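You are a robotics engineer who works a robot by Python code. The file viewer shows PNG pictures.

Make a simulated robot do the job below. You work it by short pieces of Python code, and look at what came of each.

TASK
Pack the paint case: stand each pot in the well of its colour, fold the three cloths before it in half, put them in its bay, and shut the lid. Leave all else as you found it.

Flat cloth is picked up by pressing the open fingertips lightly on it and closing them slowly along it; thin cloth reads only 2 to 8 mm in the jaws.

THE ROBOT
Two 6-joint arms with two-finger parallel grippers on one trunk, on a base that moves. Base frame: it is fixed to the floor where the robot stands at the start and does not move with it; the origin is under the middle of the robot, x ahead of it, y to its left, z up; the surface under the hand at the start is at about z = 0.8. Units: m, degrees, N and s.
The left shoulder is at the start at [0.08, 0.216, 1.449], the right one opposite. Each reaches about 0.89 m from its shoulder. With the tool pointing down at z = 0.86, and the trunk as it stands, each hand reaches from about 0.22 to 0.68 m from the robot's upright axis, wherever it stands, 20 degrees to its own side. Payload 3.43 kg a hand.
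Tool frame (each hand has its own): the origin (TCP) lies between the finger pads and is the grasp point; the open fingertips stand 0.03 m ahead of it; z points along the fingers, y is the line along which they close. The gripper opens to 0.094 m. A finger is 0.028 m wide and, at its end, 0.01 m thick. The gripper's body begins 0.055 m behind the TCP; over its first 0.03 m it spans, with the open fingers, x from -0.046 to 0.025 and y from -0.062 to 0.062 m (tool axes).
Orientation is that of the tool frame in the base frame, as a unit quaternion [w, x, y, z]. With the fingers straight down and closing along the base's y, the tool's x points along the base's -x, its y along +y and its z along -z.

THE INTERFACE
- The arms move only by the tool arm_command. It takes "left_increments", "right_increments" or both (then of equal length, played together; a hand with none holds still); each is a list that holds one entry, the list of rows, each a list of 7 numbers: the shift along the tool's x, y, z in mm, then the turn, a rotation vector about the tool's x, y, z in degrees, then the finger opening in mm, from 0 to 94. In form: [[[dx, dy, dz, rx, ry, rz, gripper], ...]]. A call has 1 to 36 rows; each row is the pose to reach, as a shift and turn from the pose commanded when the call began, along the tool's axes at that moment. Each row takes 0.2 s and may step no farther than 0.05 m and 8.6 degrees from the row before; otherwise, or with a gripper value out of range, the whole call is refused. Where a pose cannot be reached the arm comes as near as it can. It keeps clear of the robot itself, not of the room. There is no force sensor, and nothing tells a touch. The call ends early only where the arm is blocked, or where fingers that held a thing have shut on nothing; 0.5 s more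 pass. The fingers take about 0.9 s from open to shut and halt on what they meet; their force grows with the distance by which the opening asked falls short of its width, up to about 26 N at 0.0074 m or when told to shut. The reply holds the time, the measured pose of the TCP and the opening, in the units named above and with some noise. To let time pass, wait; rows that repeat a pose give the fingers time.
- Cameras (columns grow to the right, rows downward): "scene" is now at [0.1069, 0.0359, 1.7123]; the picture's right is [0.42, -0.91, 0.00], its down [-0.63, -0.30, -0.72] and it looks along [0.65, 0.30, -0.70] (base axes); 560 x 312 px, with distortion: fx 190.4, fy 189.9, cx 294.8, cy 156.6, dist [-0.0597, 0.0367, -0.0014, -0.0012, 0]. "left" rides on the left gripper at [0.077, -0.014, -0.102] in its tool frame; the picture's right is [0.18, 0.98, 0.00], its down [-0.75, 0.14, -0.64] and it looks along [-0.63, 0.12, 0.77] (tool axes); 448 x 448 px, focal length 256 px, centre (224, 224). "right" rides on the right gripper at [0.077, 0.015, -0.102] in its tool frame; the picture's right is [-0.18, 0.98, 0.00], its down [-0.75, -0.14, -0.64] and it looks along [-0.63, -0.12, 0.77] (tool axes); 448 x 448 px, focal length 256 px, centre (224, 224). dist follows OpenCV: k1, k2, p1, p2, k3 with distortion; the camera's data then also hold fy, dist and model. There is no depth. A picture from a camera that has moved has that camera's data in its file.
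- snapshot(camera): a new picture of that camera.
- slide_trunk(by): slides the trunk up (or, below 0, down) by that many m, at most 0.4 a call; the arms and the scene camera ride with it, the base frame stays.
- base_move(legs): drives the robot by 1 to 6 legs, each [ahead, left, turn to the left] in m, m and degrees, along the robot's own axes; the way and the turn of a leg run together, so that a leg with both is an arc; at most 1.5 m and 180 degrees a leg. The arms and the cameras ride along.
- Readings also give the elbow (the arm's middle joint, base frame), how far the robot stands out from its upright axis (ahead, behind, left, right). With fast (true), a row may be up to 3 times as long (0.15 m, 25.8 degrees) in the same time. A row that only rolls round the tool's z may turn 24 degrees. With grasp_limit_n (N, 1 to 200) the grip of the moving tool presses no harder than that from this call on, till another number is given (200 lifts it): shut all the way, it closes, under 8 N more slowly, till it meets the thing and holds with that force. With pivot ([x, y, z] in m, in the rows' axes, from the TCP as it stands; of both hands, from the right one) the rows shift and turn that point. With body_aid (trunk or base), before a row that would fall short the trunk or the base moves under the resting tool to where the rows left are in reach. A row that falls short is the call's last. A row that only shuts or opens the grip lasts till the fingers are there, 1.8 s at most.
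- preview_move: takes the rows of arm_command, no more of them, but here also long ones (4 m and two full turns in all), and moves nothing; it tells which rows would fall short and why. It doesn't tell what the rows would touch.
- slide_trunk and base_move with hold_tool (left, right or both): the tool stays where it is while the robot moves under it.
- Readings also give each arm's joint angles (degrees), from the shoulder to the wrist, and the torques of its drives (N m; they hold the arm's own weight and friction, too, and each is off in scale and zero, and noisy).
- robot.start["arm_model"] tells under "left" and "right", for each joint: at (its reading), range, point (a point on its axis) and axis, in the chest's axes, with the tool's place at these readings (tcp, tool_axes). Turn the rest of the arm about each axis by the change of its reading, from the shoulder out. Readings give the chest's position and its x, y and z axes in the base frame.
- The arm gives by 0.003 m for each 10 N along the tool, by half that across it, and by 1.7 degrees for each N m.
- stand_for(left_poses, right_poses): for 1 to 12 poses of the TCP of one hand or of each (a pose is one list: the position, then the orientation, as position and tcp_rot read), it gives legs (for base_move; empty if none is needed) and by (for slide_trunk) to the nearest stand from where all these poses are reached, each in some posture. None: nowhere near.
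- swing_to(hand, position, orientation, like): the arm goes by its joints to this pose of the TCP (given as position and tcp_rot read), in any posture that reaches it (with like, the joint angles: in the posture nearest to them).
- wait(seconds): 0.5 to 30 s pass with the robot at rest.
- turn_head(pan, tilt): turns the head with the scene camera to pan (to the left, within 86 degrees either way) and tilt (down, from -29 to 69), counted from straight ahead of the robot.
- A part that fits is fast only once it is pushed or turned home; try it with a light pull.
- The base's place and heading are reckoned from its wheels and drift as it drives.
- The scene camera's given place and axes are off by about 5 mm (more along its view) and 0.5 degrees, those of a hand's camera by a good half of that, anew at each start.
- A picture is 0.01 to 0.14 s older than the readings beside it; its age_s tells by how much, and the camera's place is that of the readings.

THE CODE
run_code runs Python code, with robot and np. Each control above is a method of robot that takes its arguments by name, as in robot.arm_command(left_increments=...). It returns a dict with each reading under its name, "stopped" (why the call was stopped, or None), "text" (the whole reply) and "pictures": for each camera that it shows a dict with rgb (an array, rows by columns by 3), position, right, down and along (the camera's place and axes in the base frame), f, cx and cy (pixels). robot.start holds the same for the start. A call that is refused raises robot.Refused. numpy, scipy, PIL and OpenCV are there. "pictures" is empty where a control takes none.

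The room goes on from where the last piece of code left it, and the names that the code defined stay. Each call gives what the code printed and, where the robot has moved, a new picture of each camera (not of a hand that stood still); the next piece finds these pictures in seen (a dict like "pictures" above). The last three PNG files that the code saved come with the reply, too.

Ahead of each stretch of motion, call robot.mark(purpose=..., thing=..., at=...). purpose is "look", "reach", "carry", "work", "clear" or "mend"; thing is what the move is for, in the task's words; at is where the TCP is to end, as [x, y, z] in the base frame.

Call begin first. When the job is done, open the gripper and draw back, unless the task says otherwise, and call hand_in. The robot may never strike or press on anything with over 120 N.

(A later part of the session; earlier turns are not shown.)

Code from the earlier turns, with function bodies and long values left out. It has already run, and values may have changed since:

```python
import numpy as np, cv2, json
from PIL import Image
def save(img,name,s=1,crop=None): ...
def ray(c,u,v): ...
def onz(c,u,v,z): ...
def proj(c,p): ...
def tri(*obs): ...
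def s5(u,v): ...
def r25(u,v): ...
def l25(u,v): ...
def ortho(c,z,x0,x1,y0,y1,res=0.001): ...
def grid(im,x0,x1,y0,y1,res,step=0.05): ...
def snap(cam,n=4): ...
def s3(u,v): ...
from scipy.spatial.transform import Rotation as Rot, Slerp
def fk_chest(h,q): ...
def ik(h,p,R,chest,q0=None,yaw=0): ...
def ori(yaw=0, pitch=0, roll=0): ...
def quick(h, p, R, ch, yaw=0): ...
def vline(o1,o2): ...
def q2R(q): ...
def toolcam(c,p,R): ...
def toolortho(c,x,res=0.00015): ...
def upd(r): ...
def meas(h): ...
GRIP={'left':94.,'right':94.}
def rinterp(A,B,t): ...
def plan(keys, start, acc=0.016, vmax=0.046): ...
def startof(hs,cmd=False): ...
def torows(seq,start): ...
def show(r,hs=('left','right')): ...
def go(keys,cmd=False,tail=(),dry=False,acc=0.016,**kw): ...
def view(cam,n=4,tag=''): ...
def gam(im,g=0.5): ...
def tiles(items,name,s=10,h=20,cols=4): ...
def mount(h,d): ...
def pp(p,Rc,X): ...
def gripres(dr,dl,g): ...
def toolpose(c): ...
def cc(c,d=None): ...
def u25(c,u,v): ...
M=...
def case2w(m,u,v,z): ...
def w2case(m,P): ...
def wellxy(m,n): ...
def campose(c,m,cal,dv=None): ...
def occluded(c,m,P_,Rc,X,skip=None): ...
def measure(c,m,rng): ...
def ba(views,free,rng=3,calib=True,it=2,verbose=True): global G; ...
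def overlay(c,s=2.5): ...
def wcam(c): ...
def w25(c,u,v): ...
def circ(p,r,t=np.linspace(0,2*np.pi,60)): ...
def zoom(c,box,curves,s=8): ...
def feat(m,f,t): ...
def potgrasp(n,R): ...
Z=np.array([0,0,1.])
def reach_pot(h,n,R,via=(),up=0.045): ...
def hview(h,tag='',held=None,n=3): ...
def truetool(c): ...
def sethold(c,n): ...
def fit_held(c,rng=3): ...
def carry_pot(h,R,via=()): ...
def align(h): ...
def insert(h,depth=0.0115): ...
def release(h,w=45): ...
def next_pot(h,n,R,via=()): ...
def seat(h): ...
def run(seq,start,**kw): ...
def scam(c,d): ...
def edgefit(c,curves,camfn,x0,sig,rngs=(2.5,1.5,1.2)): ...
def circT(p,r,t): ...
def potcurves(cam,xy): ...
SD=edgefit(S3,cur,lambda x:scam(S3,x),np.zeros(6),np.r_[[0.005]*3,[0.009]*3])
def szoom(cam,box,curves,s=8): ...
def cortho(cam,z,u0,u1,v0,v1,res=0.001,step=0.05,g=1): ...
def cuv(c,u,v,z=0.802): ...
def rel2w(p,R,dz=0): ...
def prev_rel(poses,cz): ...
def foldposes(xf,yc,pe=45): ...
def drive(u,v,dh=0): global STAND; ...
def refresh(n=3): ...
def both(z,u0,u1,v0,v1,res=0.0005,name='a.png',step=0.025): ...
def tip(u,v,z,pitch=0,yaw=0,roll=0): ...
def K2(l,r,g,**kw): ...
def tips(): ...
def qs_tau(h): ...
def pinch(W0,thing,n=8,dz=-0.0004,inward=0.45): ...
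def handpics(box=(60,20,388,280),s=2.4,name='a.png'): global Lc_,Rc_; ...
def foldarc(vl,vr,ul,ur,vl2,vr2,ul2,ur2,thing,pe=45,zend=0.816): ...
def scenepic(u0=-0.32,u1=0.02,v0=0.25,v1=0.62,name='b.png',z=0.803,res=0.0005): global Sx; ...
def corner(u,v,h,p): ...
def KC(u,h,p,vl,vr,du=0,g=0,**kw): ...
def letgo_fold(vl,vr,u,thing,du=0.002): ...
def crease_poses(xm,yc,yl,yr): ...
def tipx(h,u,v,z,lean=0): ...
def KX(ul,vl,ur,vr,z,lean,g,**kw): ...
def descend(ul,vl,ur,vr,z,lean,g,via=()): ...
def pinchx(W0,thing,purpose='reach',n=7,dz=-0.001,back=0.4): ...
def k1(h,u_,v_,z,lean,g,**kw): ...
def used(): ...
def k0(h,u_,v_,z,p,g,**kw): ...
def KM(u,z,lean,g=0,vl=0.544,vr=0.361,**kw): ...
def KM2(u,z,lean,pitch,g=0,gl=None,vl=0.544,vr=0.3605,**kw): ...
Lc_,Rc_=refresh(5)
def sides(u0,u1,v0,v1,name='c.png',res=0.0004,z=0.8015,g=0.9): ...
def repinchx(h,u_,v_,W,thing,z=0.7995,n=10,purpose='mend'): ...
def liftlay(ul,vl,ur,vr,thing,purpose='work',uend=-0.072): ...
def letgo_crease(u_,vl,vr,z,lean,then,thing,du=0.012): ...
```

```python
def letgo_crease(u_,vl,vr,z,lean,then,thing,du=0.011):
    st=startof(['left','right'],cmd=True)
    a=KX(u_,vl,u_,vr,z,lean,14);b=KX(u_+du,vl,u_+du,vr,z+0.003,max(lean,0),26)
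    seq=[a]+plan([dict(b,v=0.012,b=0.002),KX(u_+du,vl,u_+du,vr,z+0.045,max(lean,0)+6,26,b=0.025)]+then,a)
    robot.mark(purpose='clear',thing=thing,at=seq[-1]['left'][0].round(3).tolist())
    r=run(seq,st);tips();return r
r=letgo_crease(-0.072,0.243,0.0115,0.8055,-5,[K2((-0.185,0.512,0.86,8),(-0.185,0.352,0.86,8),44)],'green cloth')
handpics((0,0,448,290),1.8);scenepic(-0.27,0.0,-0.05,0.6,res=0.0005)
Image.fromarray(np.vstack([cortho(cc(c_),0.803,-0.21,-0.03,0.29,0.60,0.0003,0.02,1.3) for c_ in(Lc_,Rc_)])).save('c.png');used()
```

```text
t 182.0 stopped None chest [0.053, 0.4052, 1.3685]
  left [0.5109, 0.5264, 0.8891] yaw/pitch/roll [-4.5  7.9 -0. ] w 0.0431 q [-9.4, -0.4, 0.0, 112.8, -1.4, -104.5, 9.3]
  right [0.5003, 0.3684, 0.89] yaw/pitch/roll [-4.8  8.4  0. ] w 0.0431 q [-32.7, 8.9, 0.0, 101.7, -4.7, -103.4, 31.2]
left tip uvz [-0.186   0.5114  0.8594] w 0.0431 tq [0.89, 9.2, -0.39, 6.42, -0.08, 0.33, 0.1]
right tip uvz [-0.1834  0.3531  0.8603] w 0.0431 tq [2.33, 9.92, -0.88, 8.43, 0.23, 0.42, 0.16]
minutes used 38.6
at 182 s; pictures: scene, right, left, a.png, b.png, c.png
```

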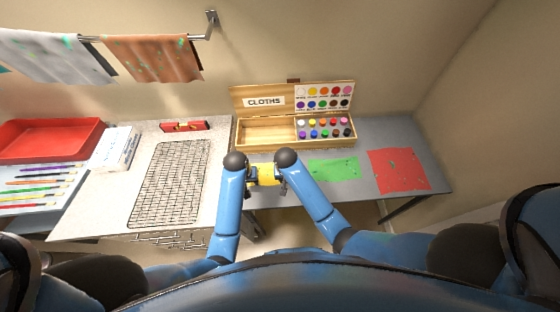

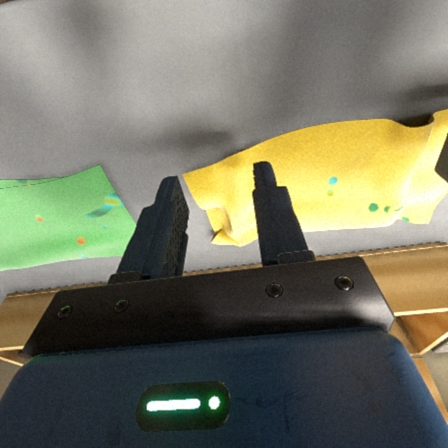

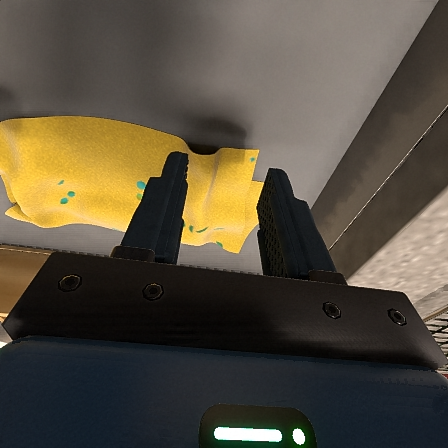

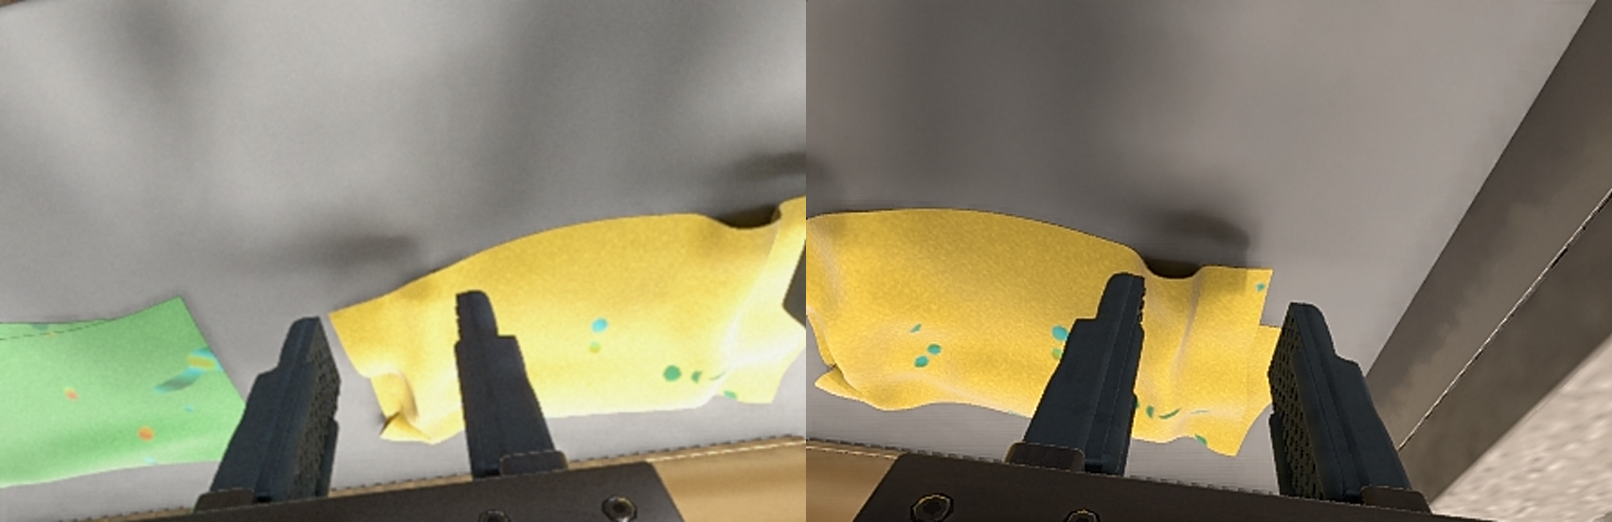

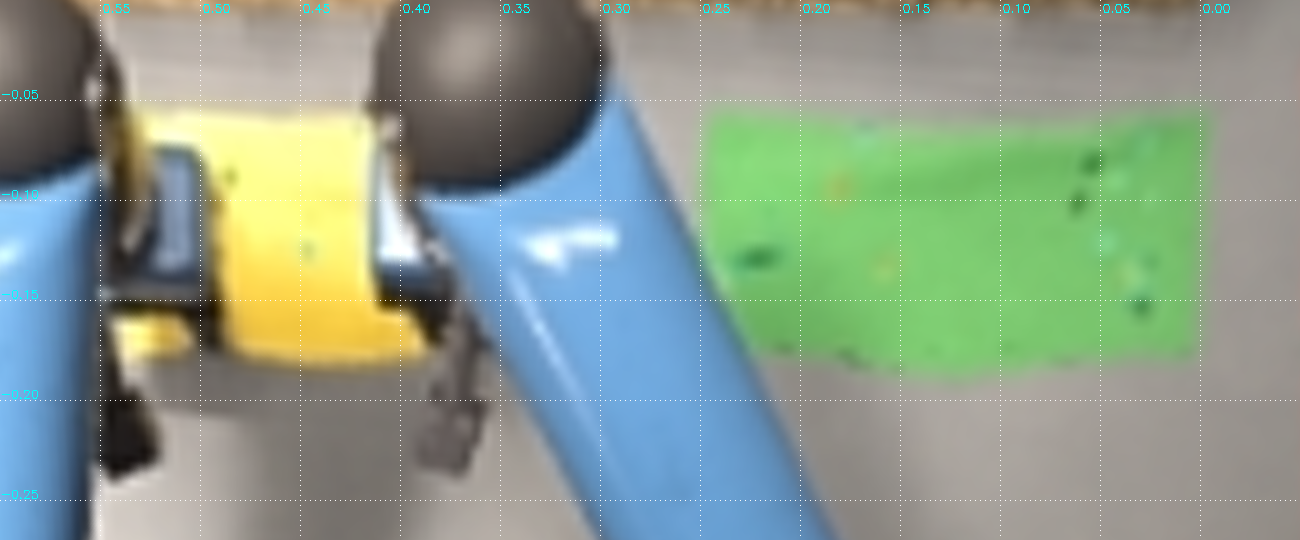

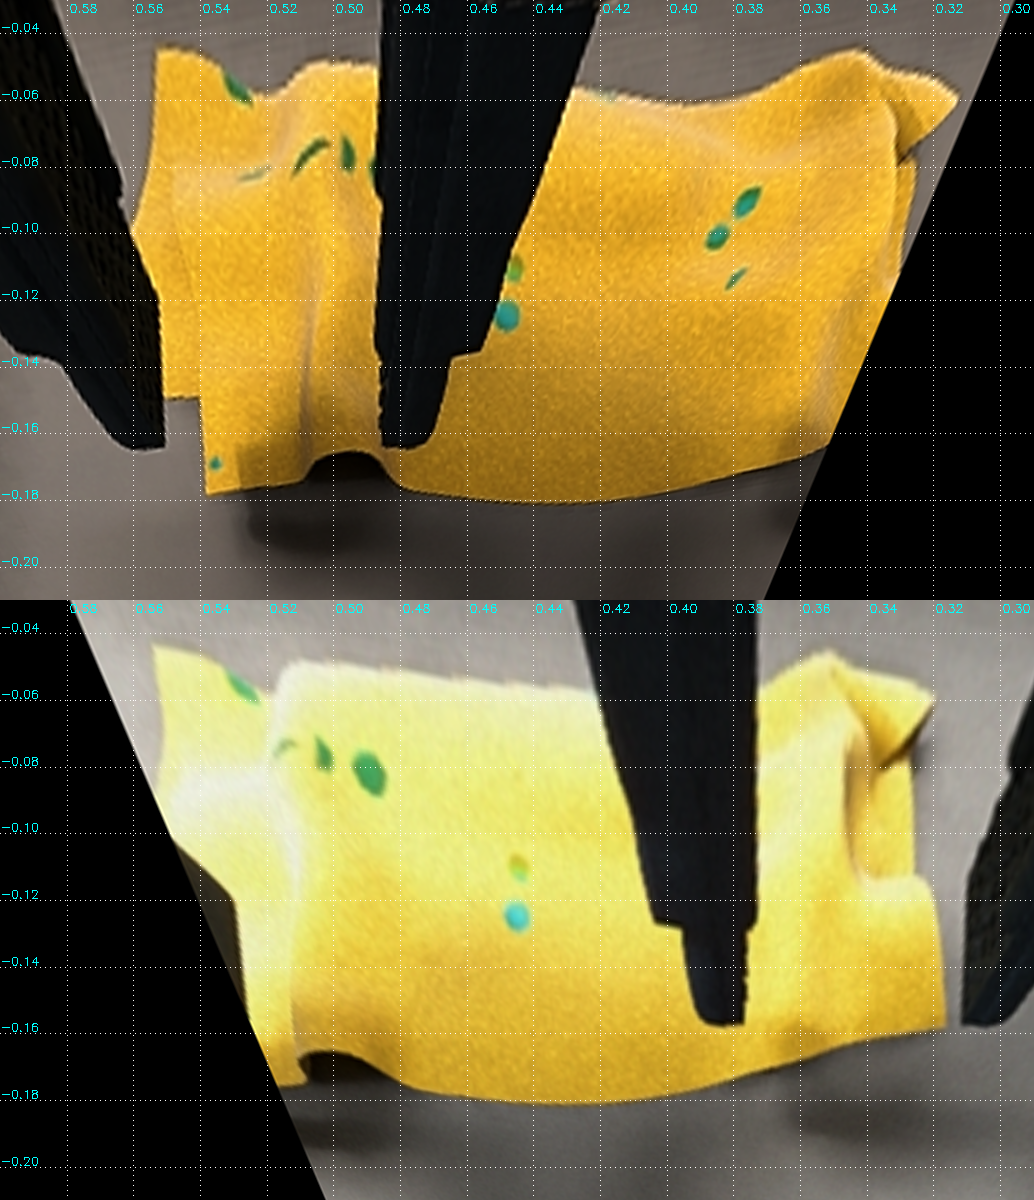

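```python
robot.mark(purpose='mend',thing='yellow cloth',at=tip(-0.169,0.499,0.801)[0].round(3).tolist())
st=startof(['left'])
seq=plan([k0('left',-0.169,0.499,0.825,2,44,b=0.012),k0('left',-0.169,0.499,0.8004,1,44,v=0.008)],st)
seq+=[k0('left',-0.169,0.499,0.8004-1e-5*i,1,44*(1-i/8)) for i in range(1,9)];seq.append(seq[-1])
r=run(seq,st);tips()
if r['left_gripper_width']>0.0012:
    r=go([k0('left',-0.18,0.503,0.825,3,0,b=0.012,v=0.015),k0('left',-0.215,0.515,0.832,5,0,v=0.015)],cmd=True);tips()
handpics((0,0,448,290),1.8)
Image.fromarray(cortho(cc(Rc_),0.803,-0.24,-0.03,0.29,0.60,0.0003,0.02,1.5)).save('c.png')
```

```text
t 186.5 stopped None chest [0.0528, 0.4051, 1.3685]
  left [0.5307, 0.5123, 0.8314] yaw/pitch/roll [-4.9  1.1  0. ] w 0.0107 q [-10.0, 5.3, 0.0, 95.9, -0.2, -100.1, 10.0]
left tip uvz [-0.1686  0.499   0.8014] w 0.0107 tq [0.77, 9.97, -0.48, 6.44, -0.01, 0.14, 0.06]
right tip uvz [-0.184   0.3527  0.86  ] w 0.0431 tq [1.46, 10.38, -0.9, 7.97, 0.12, 0.36, 0.21]
t 187.9 stopped None chest [0.0527, 0.4052, 1.3685]
  left [0.4835, 0.5326, 0.8618] yaw/pitch/roll [-4.8  5.1 -0.1] w 0.0106 q [-9.1, -4.2, 0.0, 111.9, -0.8, -102.8, 9.1]
left tip uvz [-0.2153  0.5153  0.8319] w 0.0106 tq [0.82, 8.1, -0.48, 6.45, -0.04, 0.09, 0.05]
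right tip uvz [-0.184   0.3527  0.86  ] w 0.0431 tq [1.73, 10.09, -0.65, 8.53, 0.06, 0.4, 0.23]
at 188 s; pictures: scene, left, a.png, c.png
```

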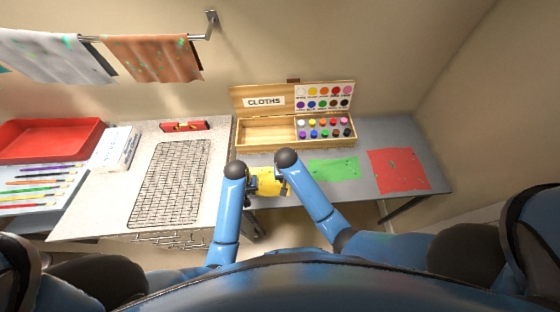

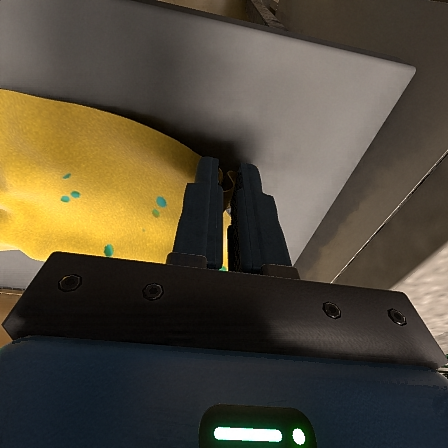

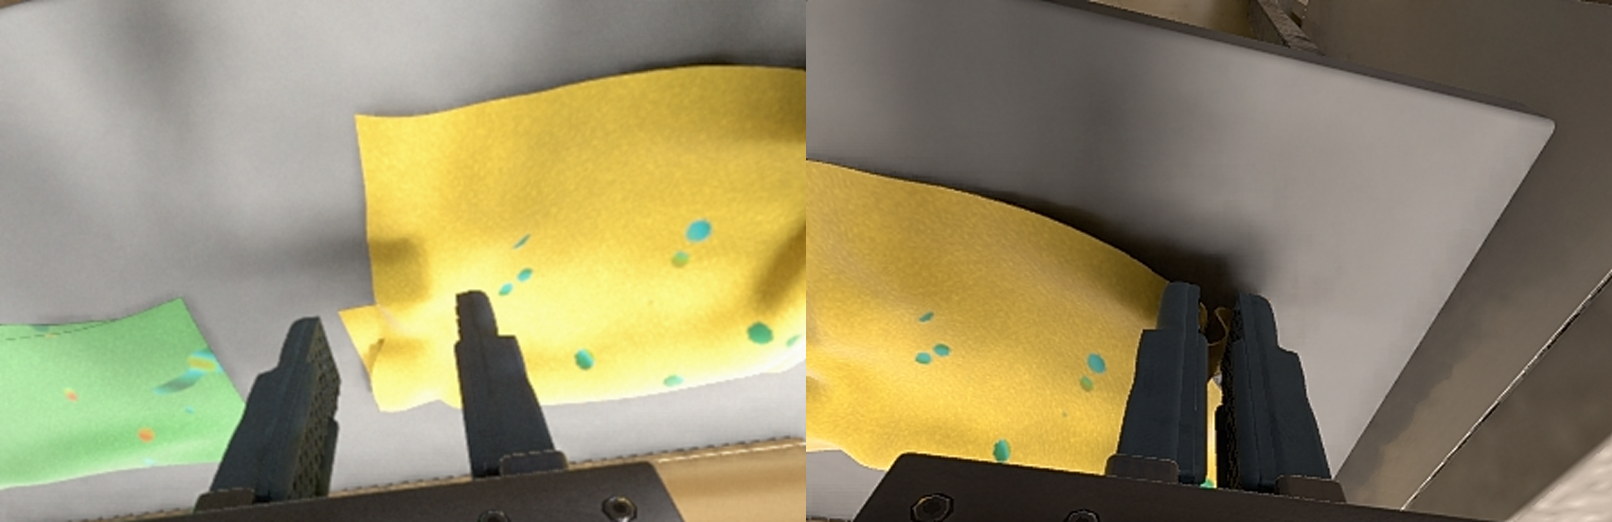

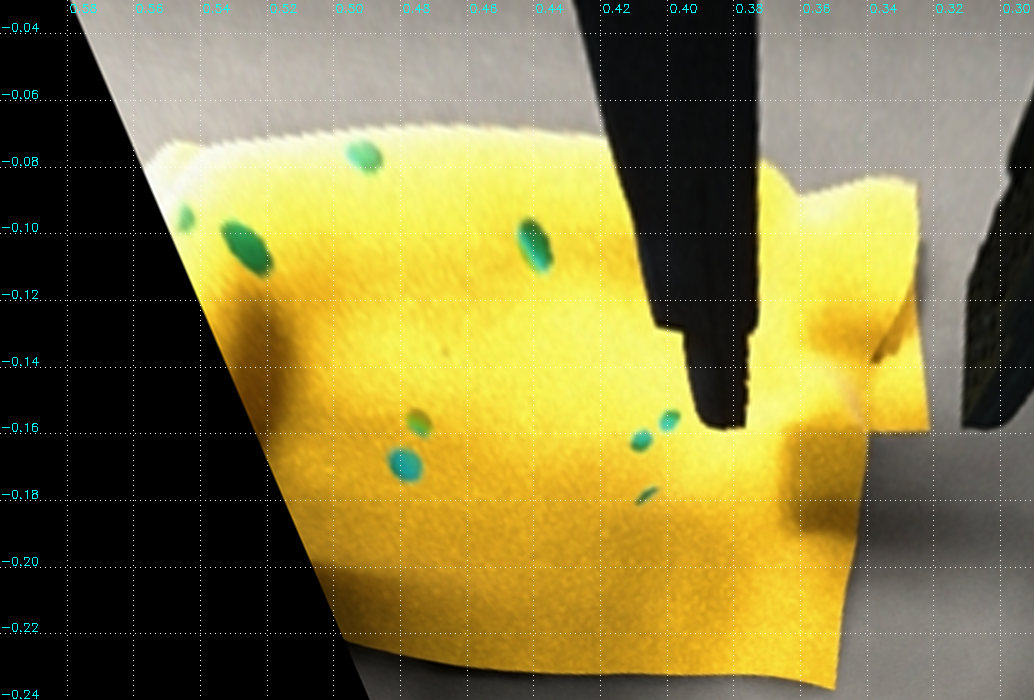

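```python
robot.mark(purpose='mend',thing='yellow cloth',at=tipx('right',-0.19,0.354,0.801)[0].round(3).tolist())
st=startof(['right'])
seq=plan([k1('right',-0.208,0.354,0.835,2,46,b=0.02),k1('right',-0.208,0.354,0.81,0,46,v=0.015,b=0.004),k1('right',-0.208,0.354,0.7996,0,46,v=0.005)],st);seq.append(seq[-1])
seq+=[k1('right',-0.208+0.018*i/10,0.354,0.7996,0,46*(1-i/10)) for i in range(1,11)];seq.append(seq[-1])
r=run(seq,st);tips();handpics((0,0,448,290),1.8)
```

```text
t 194.0 stopped None chest [0.0521, 0.4053, 1.3685]
  right [0.4972, 0.37, 0.831] yaw/pitch/roll [85.1  0.1  0.3] w 0.0024 q [-30.7, 11.4, 0.0, 88.0, 0.3, -99.6, -59.3]
left tip uvz [-0.2152  0.5151  0.8321] w 0.0106 tq [0.74, 7.6, -0.55, 6.7, 0.02, 0.15, 0.06]
right tip uvz [-0.1911  0.3545  0.801 ] w 0.0024 tq [2.54, 10.82, -0.6, 7.45, -0.25, 0.83, 0.2]
at 194 s; pictures: scene, right, a.png
```

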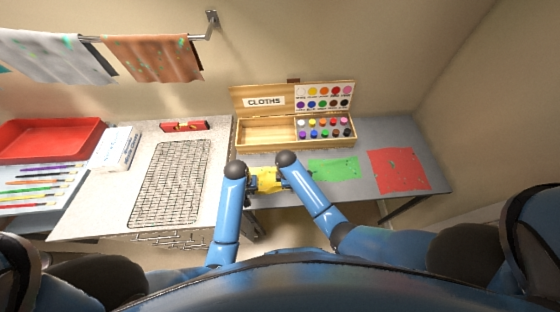

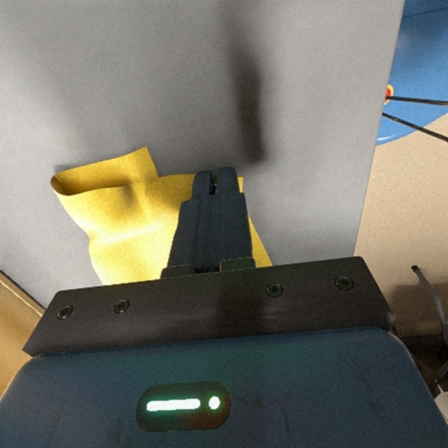

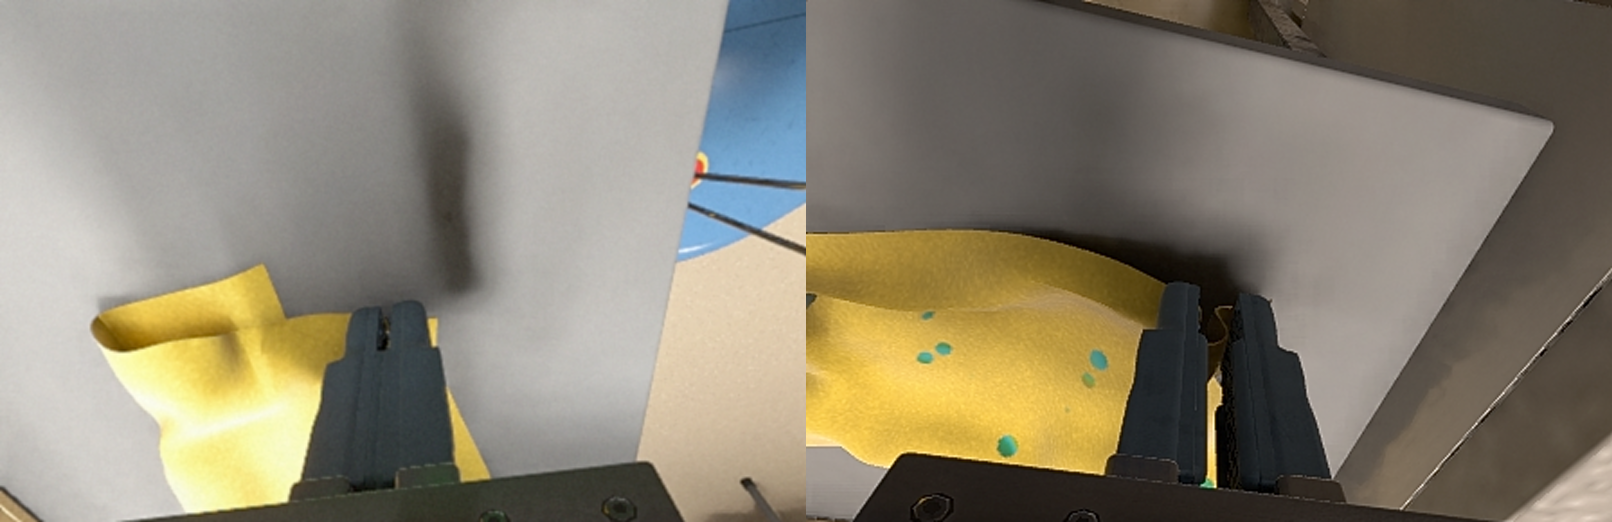

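```python
def KY(u,h,p,dz=-0.022,du=0.012,gl=0,gr=0,vl=0.482,vr=0.323,**kw): return dict(left=(*tip(u,vl,0.801+h,p),gl),right=(*tipx('right',u+du,vr,0.801+h+dz,p),gr),**kw)
robot.mark(purpose='mend',thing='yellow cloth',at=tip(-0.07,0.482,1.04)[0].round(3).tolist())
r=go([KY(-0.18,0.10,16,vl=0.505,vr=0.346,v=0.03),KY(-0.07,0.243,30,v=0.03)],cmd=True,acc=0.01);tips();handpics((0,0,448,290),1.8)
S_=view('scene',4);save(S_['rgb'],'b.png',8,(200,110,340,220))
```

```text
t 197.0 stopped None chest [0.053, 0.4051, 1.3685]
  left [0.6125, 0.4871, 1.0704] yaw/pitch/roll [-5.  30.2  0.2] w 0.0106 q [-13.2, 16.9, 0.0, 122.0, -7.2, -109.3, 9.1]
  right [0.6133, 0.3283, 1.0474] yaw/pitch/roll [ 85.   -0.2 -29.9] w 0.0023 q [-26.2, 20.9, 0.0, 110.5, -13.3, -103.8, -70.2]
left tip uvz [-0.0706  0.4806  1.0445] w 0.0106 tq [0.51, 12.85, -0.41, 5.47, -0.14, 0.67, 0.03]
right tip uvz [-0.0569  0.3222  1.0214] w 0.0023 tq [1.75, 13.36, -0.92, 7.63, -0.01, 0.88, 0.18]
at 200 s; pictures: scene, right, left, a.png, b.png
```

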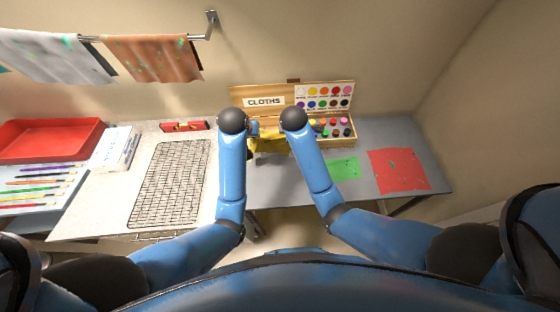

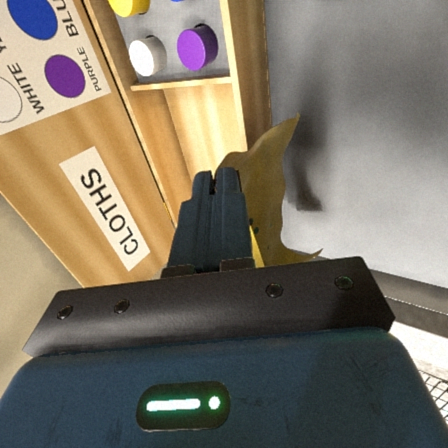

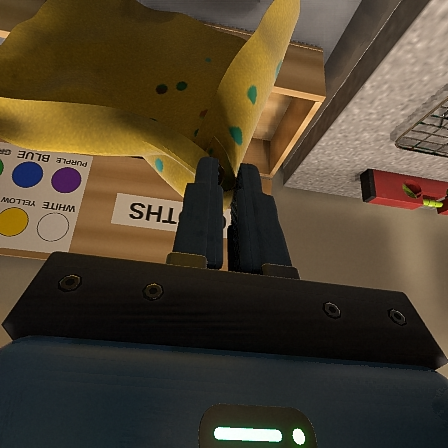

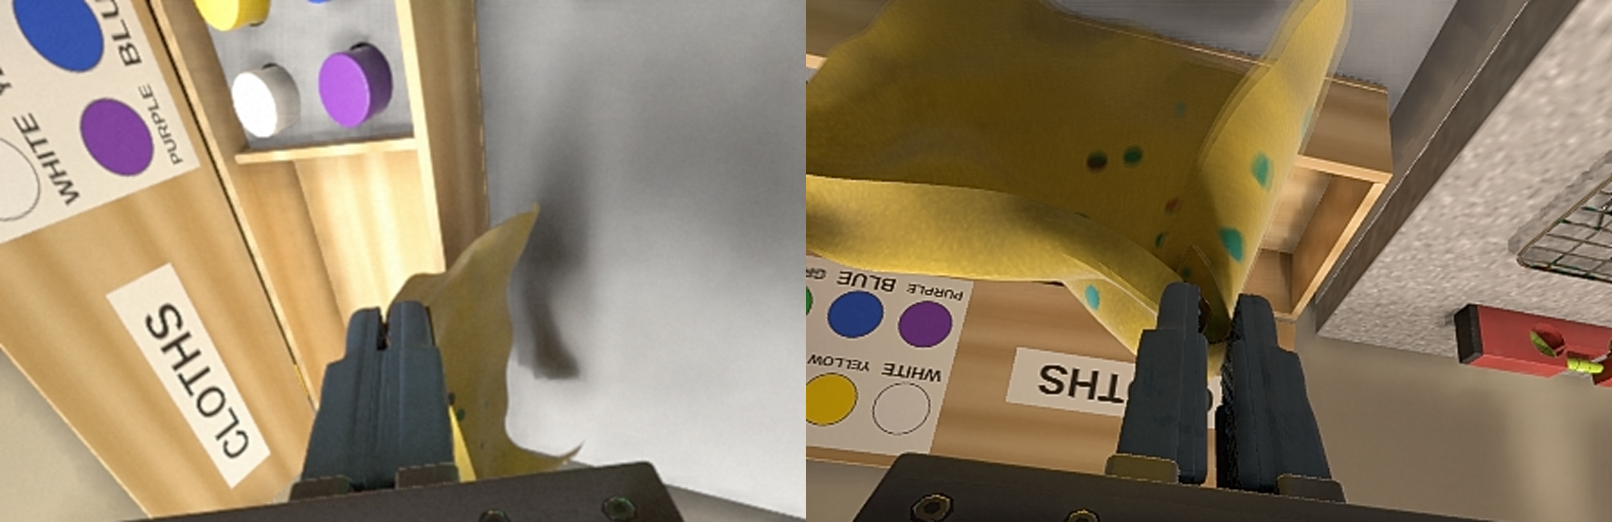

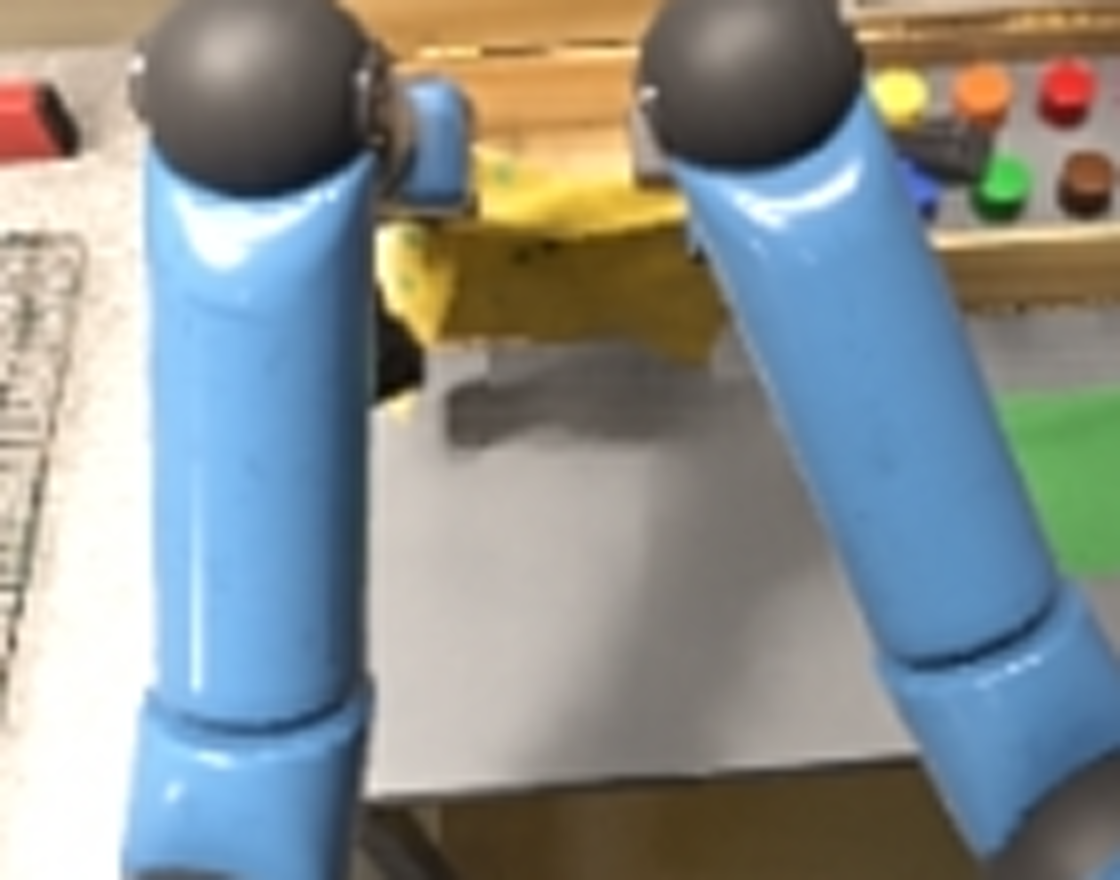

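```python
print(tri((scam(S_,SD),250,161.4),(cc(Rc_),322,250)),w2case(M,tri((scam(S_,SD),250,161.4),(cc(Rc_),322,250))[0]))
def tipy(u_,v_,z,lean,yaw):
    R=Rot.from_euler('z',M['cyaw']).as_matrix()@Rot.from_euler('y',-lean,degrees=True).as_matrix()@ori(yaw)
    return case2w(M,u_,v_,z)-0.03*R[:,2],R
def KY2(u_,h,p,yaw,dv=0,dz=-0.02,du=0.012,gl=0,gr=0,**kw): return dict(left=(*tipy(u_,0.482+dv,0.801+h,p,yaw),gl),right=(*tipx('right',u_+du,0.323+dv,0.801+h+dz,p),gr),**kw)
robot.mark(purpose='mend',thing='yellow cloth',at=tip(-0.06,0.51,1.03)[0].round(3).tolist())
r=go([KY2(-0.055,0.226,27,-50,dv=0.03,v=0.035)],cmd=True,acc=0.012);tips();handpics((0,0,448,290),1.8)
S_=view('scene',4);save(S_['rgb'],'b.png',8,(200,110,340,220))
```

```text
(array([0.6107, 0.52  , 0.8708]), [0.0019, 0.0019]) (np.float64(-0.09015863474728184), np.float64(0.5131916852791294))
t 202.6 stopped None chest [0.0531, 0.4052, 1.3685]
  left [0.6321, 0.5161, 1.0539] yaw/pitch/roll [-58.2  17.   21.6] w 0.0112 q [-8.1, 18.2, 0.0, 117.3, -4.0, -108.4, -44.1]
  right [0.6324, 0.3571, 1.0334] yaw/pitch/roll [ 84.8   0.3 -26.6] w 0.0023 q [-27.9, 25.0, 0.0, 101.8, -12.2, -102.6, -67.1]
left tip uvz [-0.0548  0.5111  1.0272] w 0.0112 tq [0.64, 13.26, -0.46, 5.94, -0.05, 0.71, 0.1]
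right tip uvz [-0.0417  0.3527  1.0066] w 0.0023 tq [1.87, 15.12, -0.81, 7.88, 0.01, 0.84, 0.24]
at 203 s; pictures: scene, right, left, a.png, b.png
```

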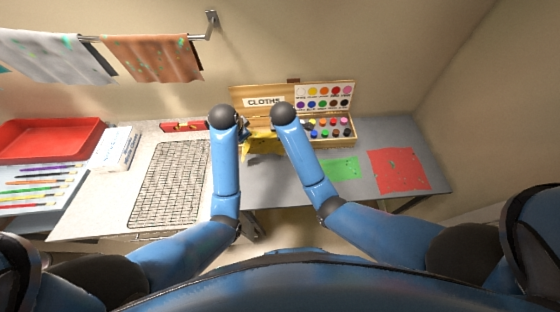

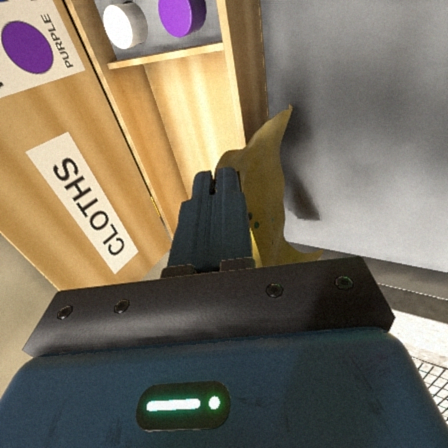

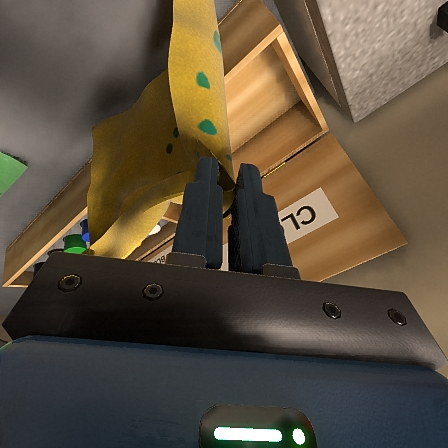

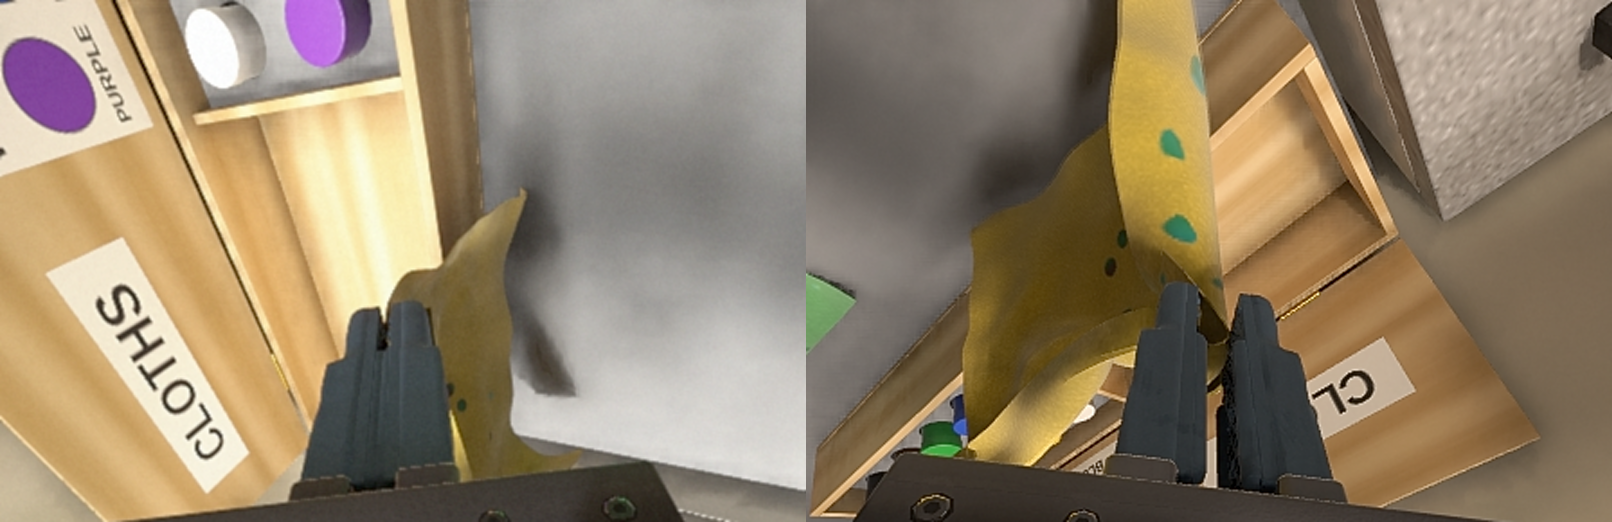

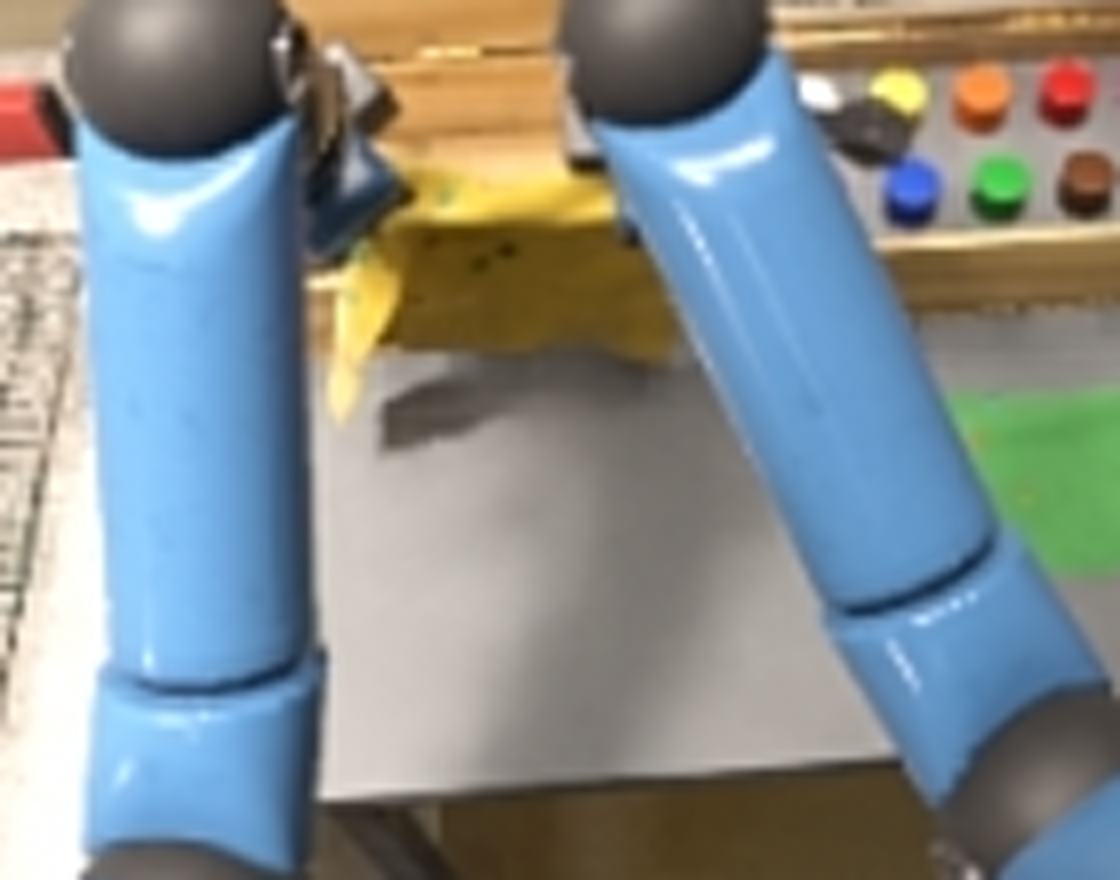

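```python
robot.mark(purpose='mend',thing='yellow cloth',at=tip(-0.25,0.465,0.805)[0].round(3).tolist())
r=go([KY2(-0.075,0.195,23,-50,dv=0.03,v=0.02),KY2(-0.15,0.115,14,-45,dv=-0.005,dz=-0.015,du=0.016,v=0.025),KY2(-0.235,0.03,4,-30,dv=-0.02,dz=-0.008,du=0.024,v=0.025,b=0.02),KY2(-0.255,0.008,0,-20,dv=-0.02,dz=-0.004,du=0.028,v=0.012)],cmd=True,acc=0.01);tips();handpics((0,0,448,290),1.8)
scenepic(-0.31,0.01,0.25,0.62,res=0.0004)
```

```text
t 207.2 stopped None chest [0.0529, 0.4051, 1.3685]
  left [0.4423, 0.4817, 0.8388] yaw/pitch/roll [-25.    0.2   0.3] w 0.0108 q [-19.5, -5.6, 0.0, 109.4, -0.3, -103.6, -0.6]
  right [0.4571, 0.3223, 0.8352] yaw/pitch/roll [85.1  0.1  0.1] w 0.0024 q [-26.9, 2.4, 0.0, 100.0, 0.2, -102.5, -63.0]
left tip uvz [-0.2547  0.4613  0.8088] w 0.0108 tq [0.73, 7.31, -0.51, 6.59, -0.01, 0.11, 0.03]
right tip uvz [-0.227   0.3036  0.8052] w 0.0024 tq [1.56, 7.77, -0.66, 8.59, 0.16, 0.27, 0.2]
at 207 s; pictures: scene, right, left, a.png, b.png
```

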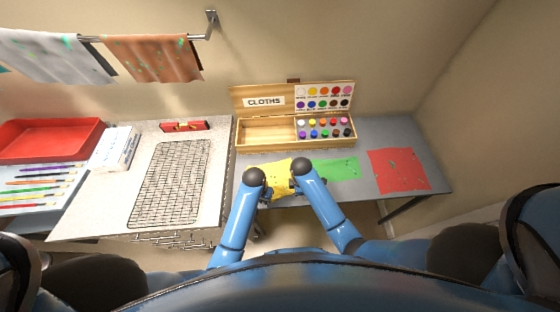

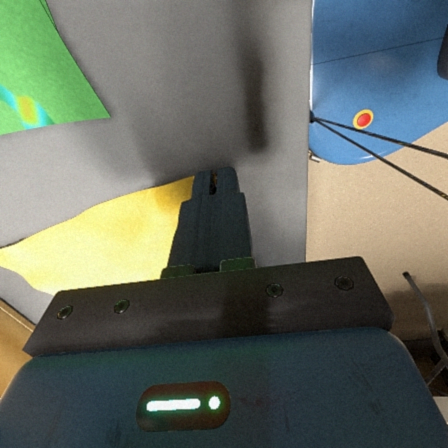

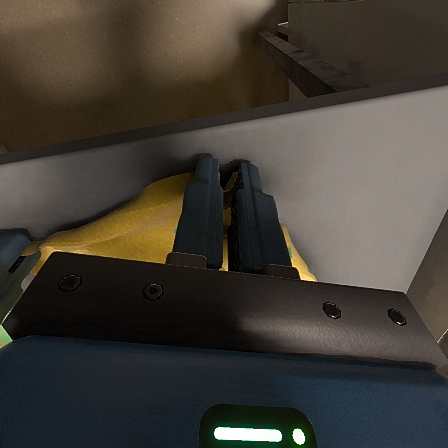

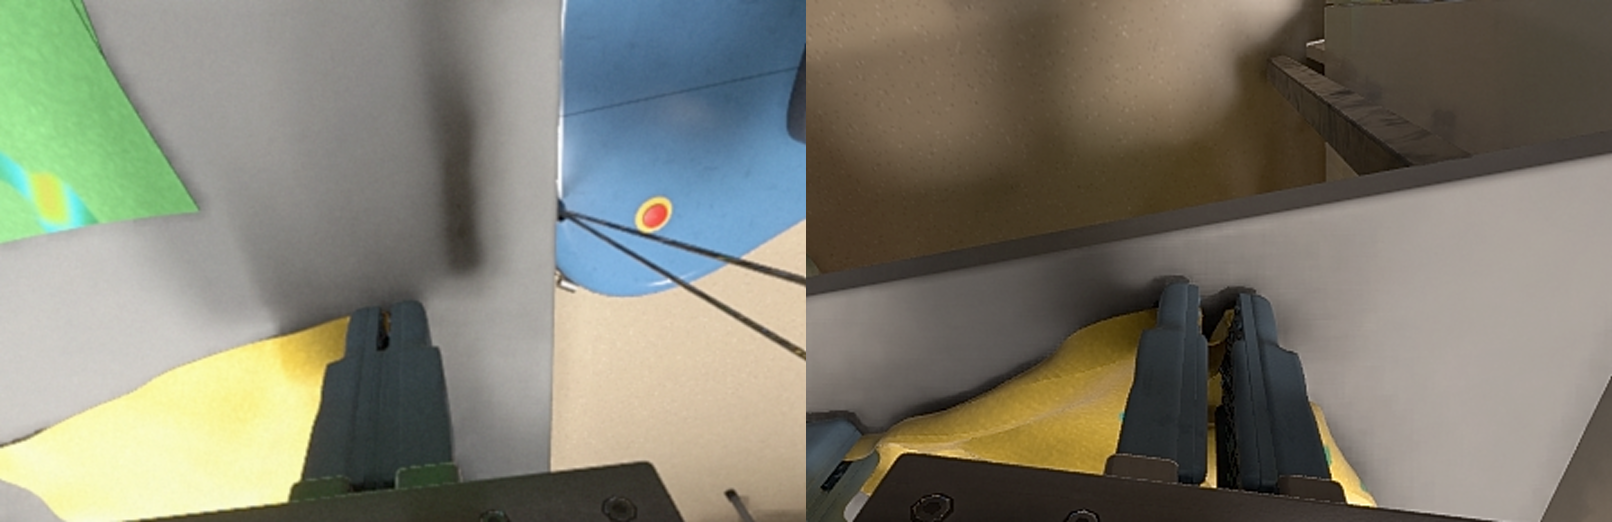

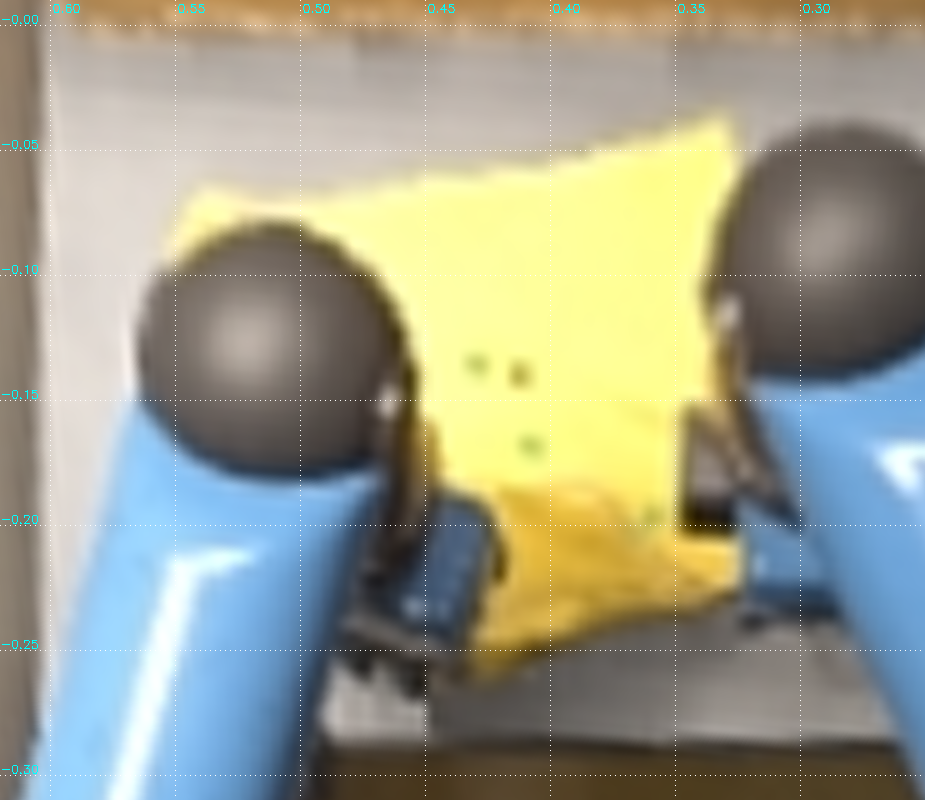

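```python
st=startof(['left','right'],cmd=True)
seq=[dict(left=(*tipy(-0.255,0.462,0.806,0,-20),0),right=(*tipx('right',-0.227,0.303,0.8012,0),0))]
seq+=[dict(left=(*tipy(-0.255+0.004*i/7,0.462+0.022*i/7,0.806-0.003*min(i,3)/3,0,-20),11+50*i/7),right=(*tipx('right',-0.227-0.02*i/7,0.303,0.8006,0),42*i/7)) for i in range(1,8)]
seq+=plan([dict(left=(*tipy(-0.25,0.486,0.845,3,-25),61),right=(*tipx('right',-0.247,0.303,0.84,3),42),b=0.025),dict(left=(*tipx('left',-0.175,0.545,0.885,10),50),right=(*tipx('right',-0.16,0.305,0.885,10),50))],seq[-1])
robot.mark(purpose='mend',thing='yellow cloth',at=seq[-1]['left'][0].round(3).tolist())
r=run(seq,st);tips();handpics((0,0,448,290),1.8);scenepic(-0.31,0.01,0.25,0.62,res=0.0004)
Image.fromarray(np.hstack([cortho(cc(c_),0.802,-0.31,-0.01,0.27,0.60,0.0004,0.02,1.3) for c_ in(Lc_,Rc_)])).save('c.png');used()
```

```text
t 211.8 stopped None chest [0.053, 0.4051, 1.3685]
  left [0.5238, 0.559, 0.9146] yaw/pitch/roll [-94.8  -0.1  10.2] w 0.0505 q [-3.7, 0.5, 0.0, 116.3, -0.8, -106.6, -86.4]
  right [0.5195, 0.3188, 0.9142] yaw/pitch/roll [85.1  0.1 -9.7] w 0.0493 q [-25.4, 8.8, 0.0, 106.2, -4.2, -106.0, -66.2]
left tip uvz [-0.1746  0.545   0.8851] w 0.0505 tq [0.43, 8.5, -0.44, 6.61, -0.07, 0.32, 0.11]
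right tip uvz [-0.1594  0.3052  0.8846] w 0.0493 tq [1.26, 10.5, -0.88, 8.5, 0.05, 0.4, 0.2]
minutes used 42.6
at 212 s; pictures: scene, right, left, a.png, b.png, c.png
```

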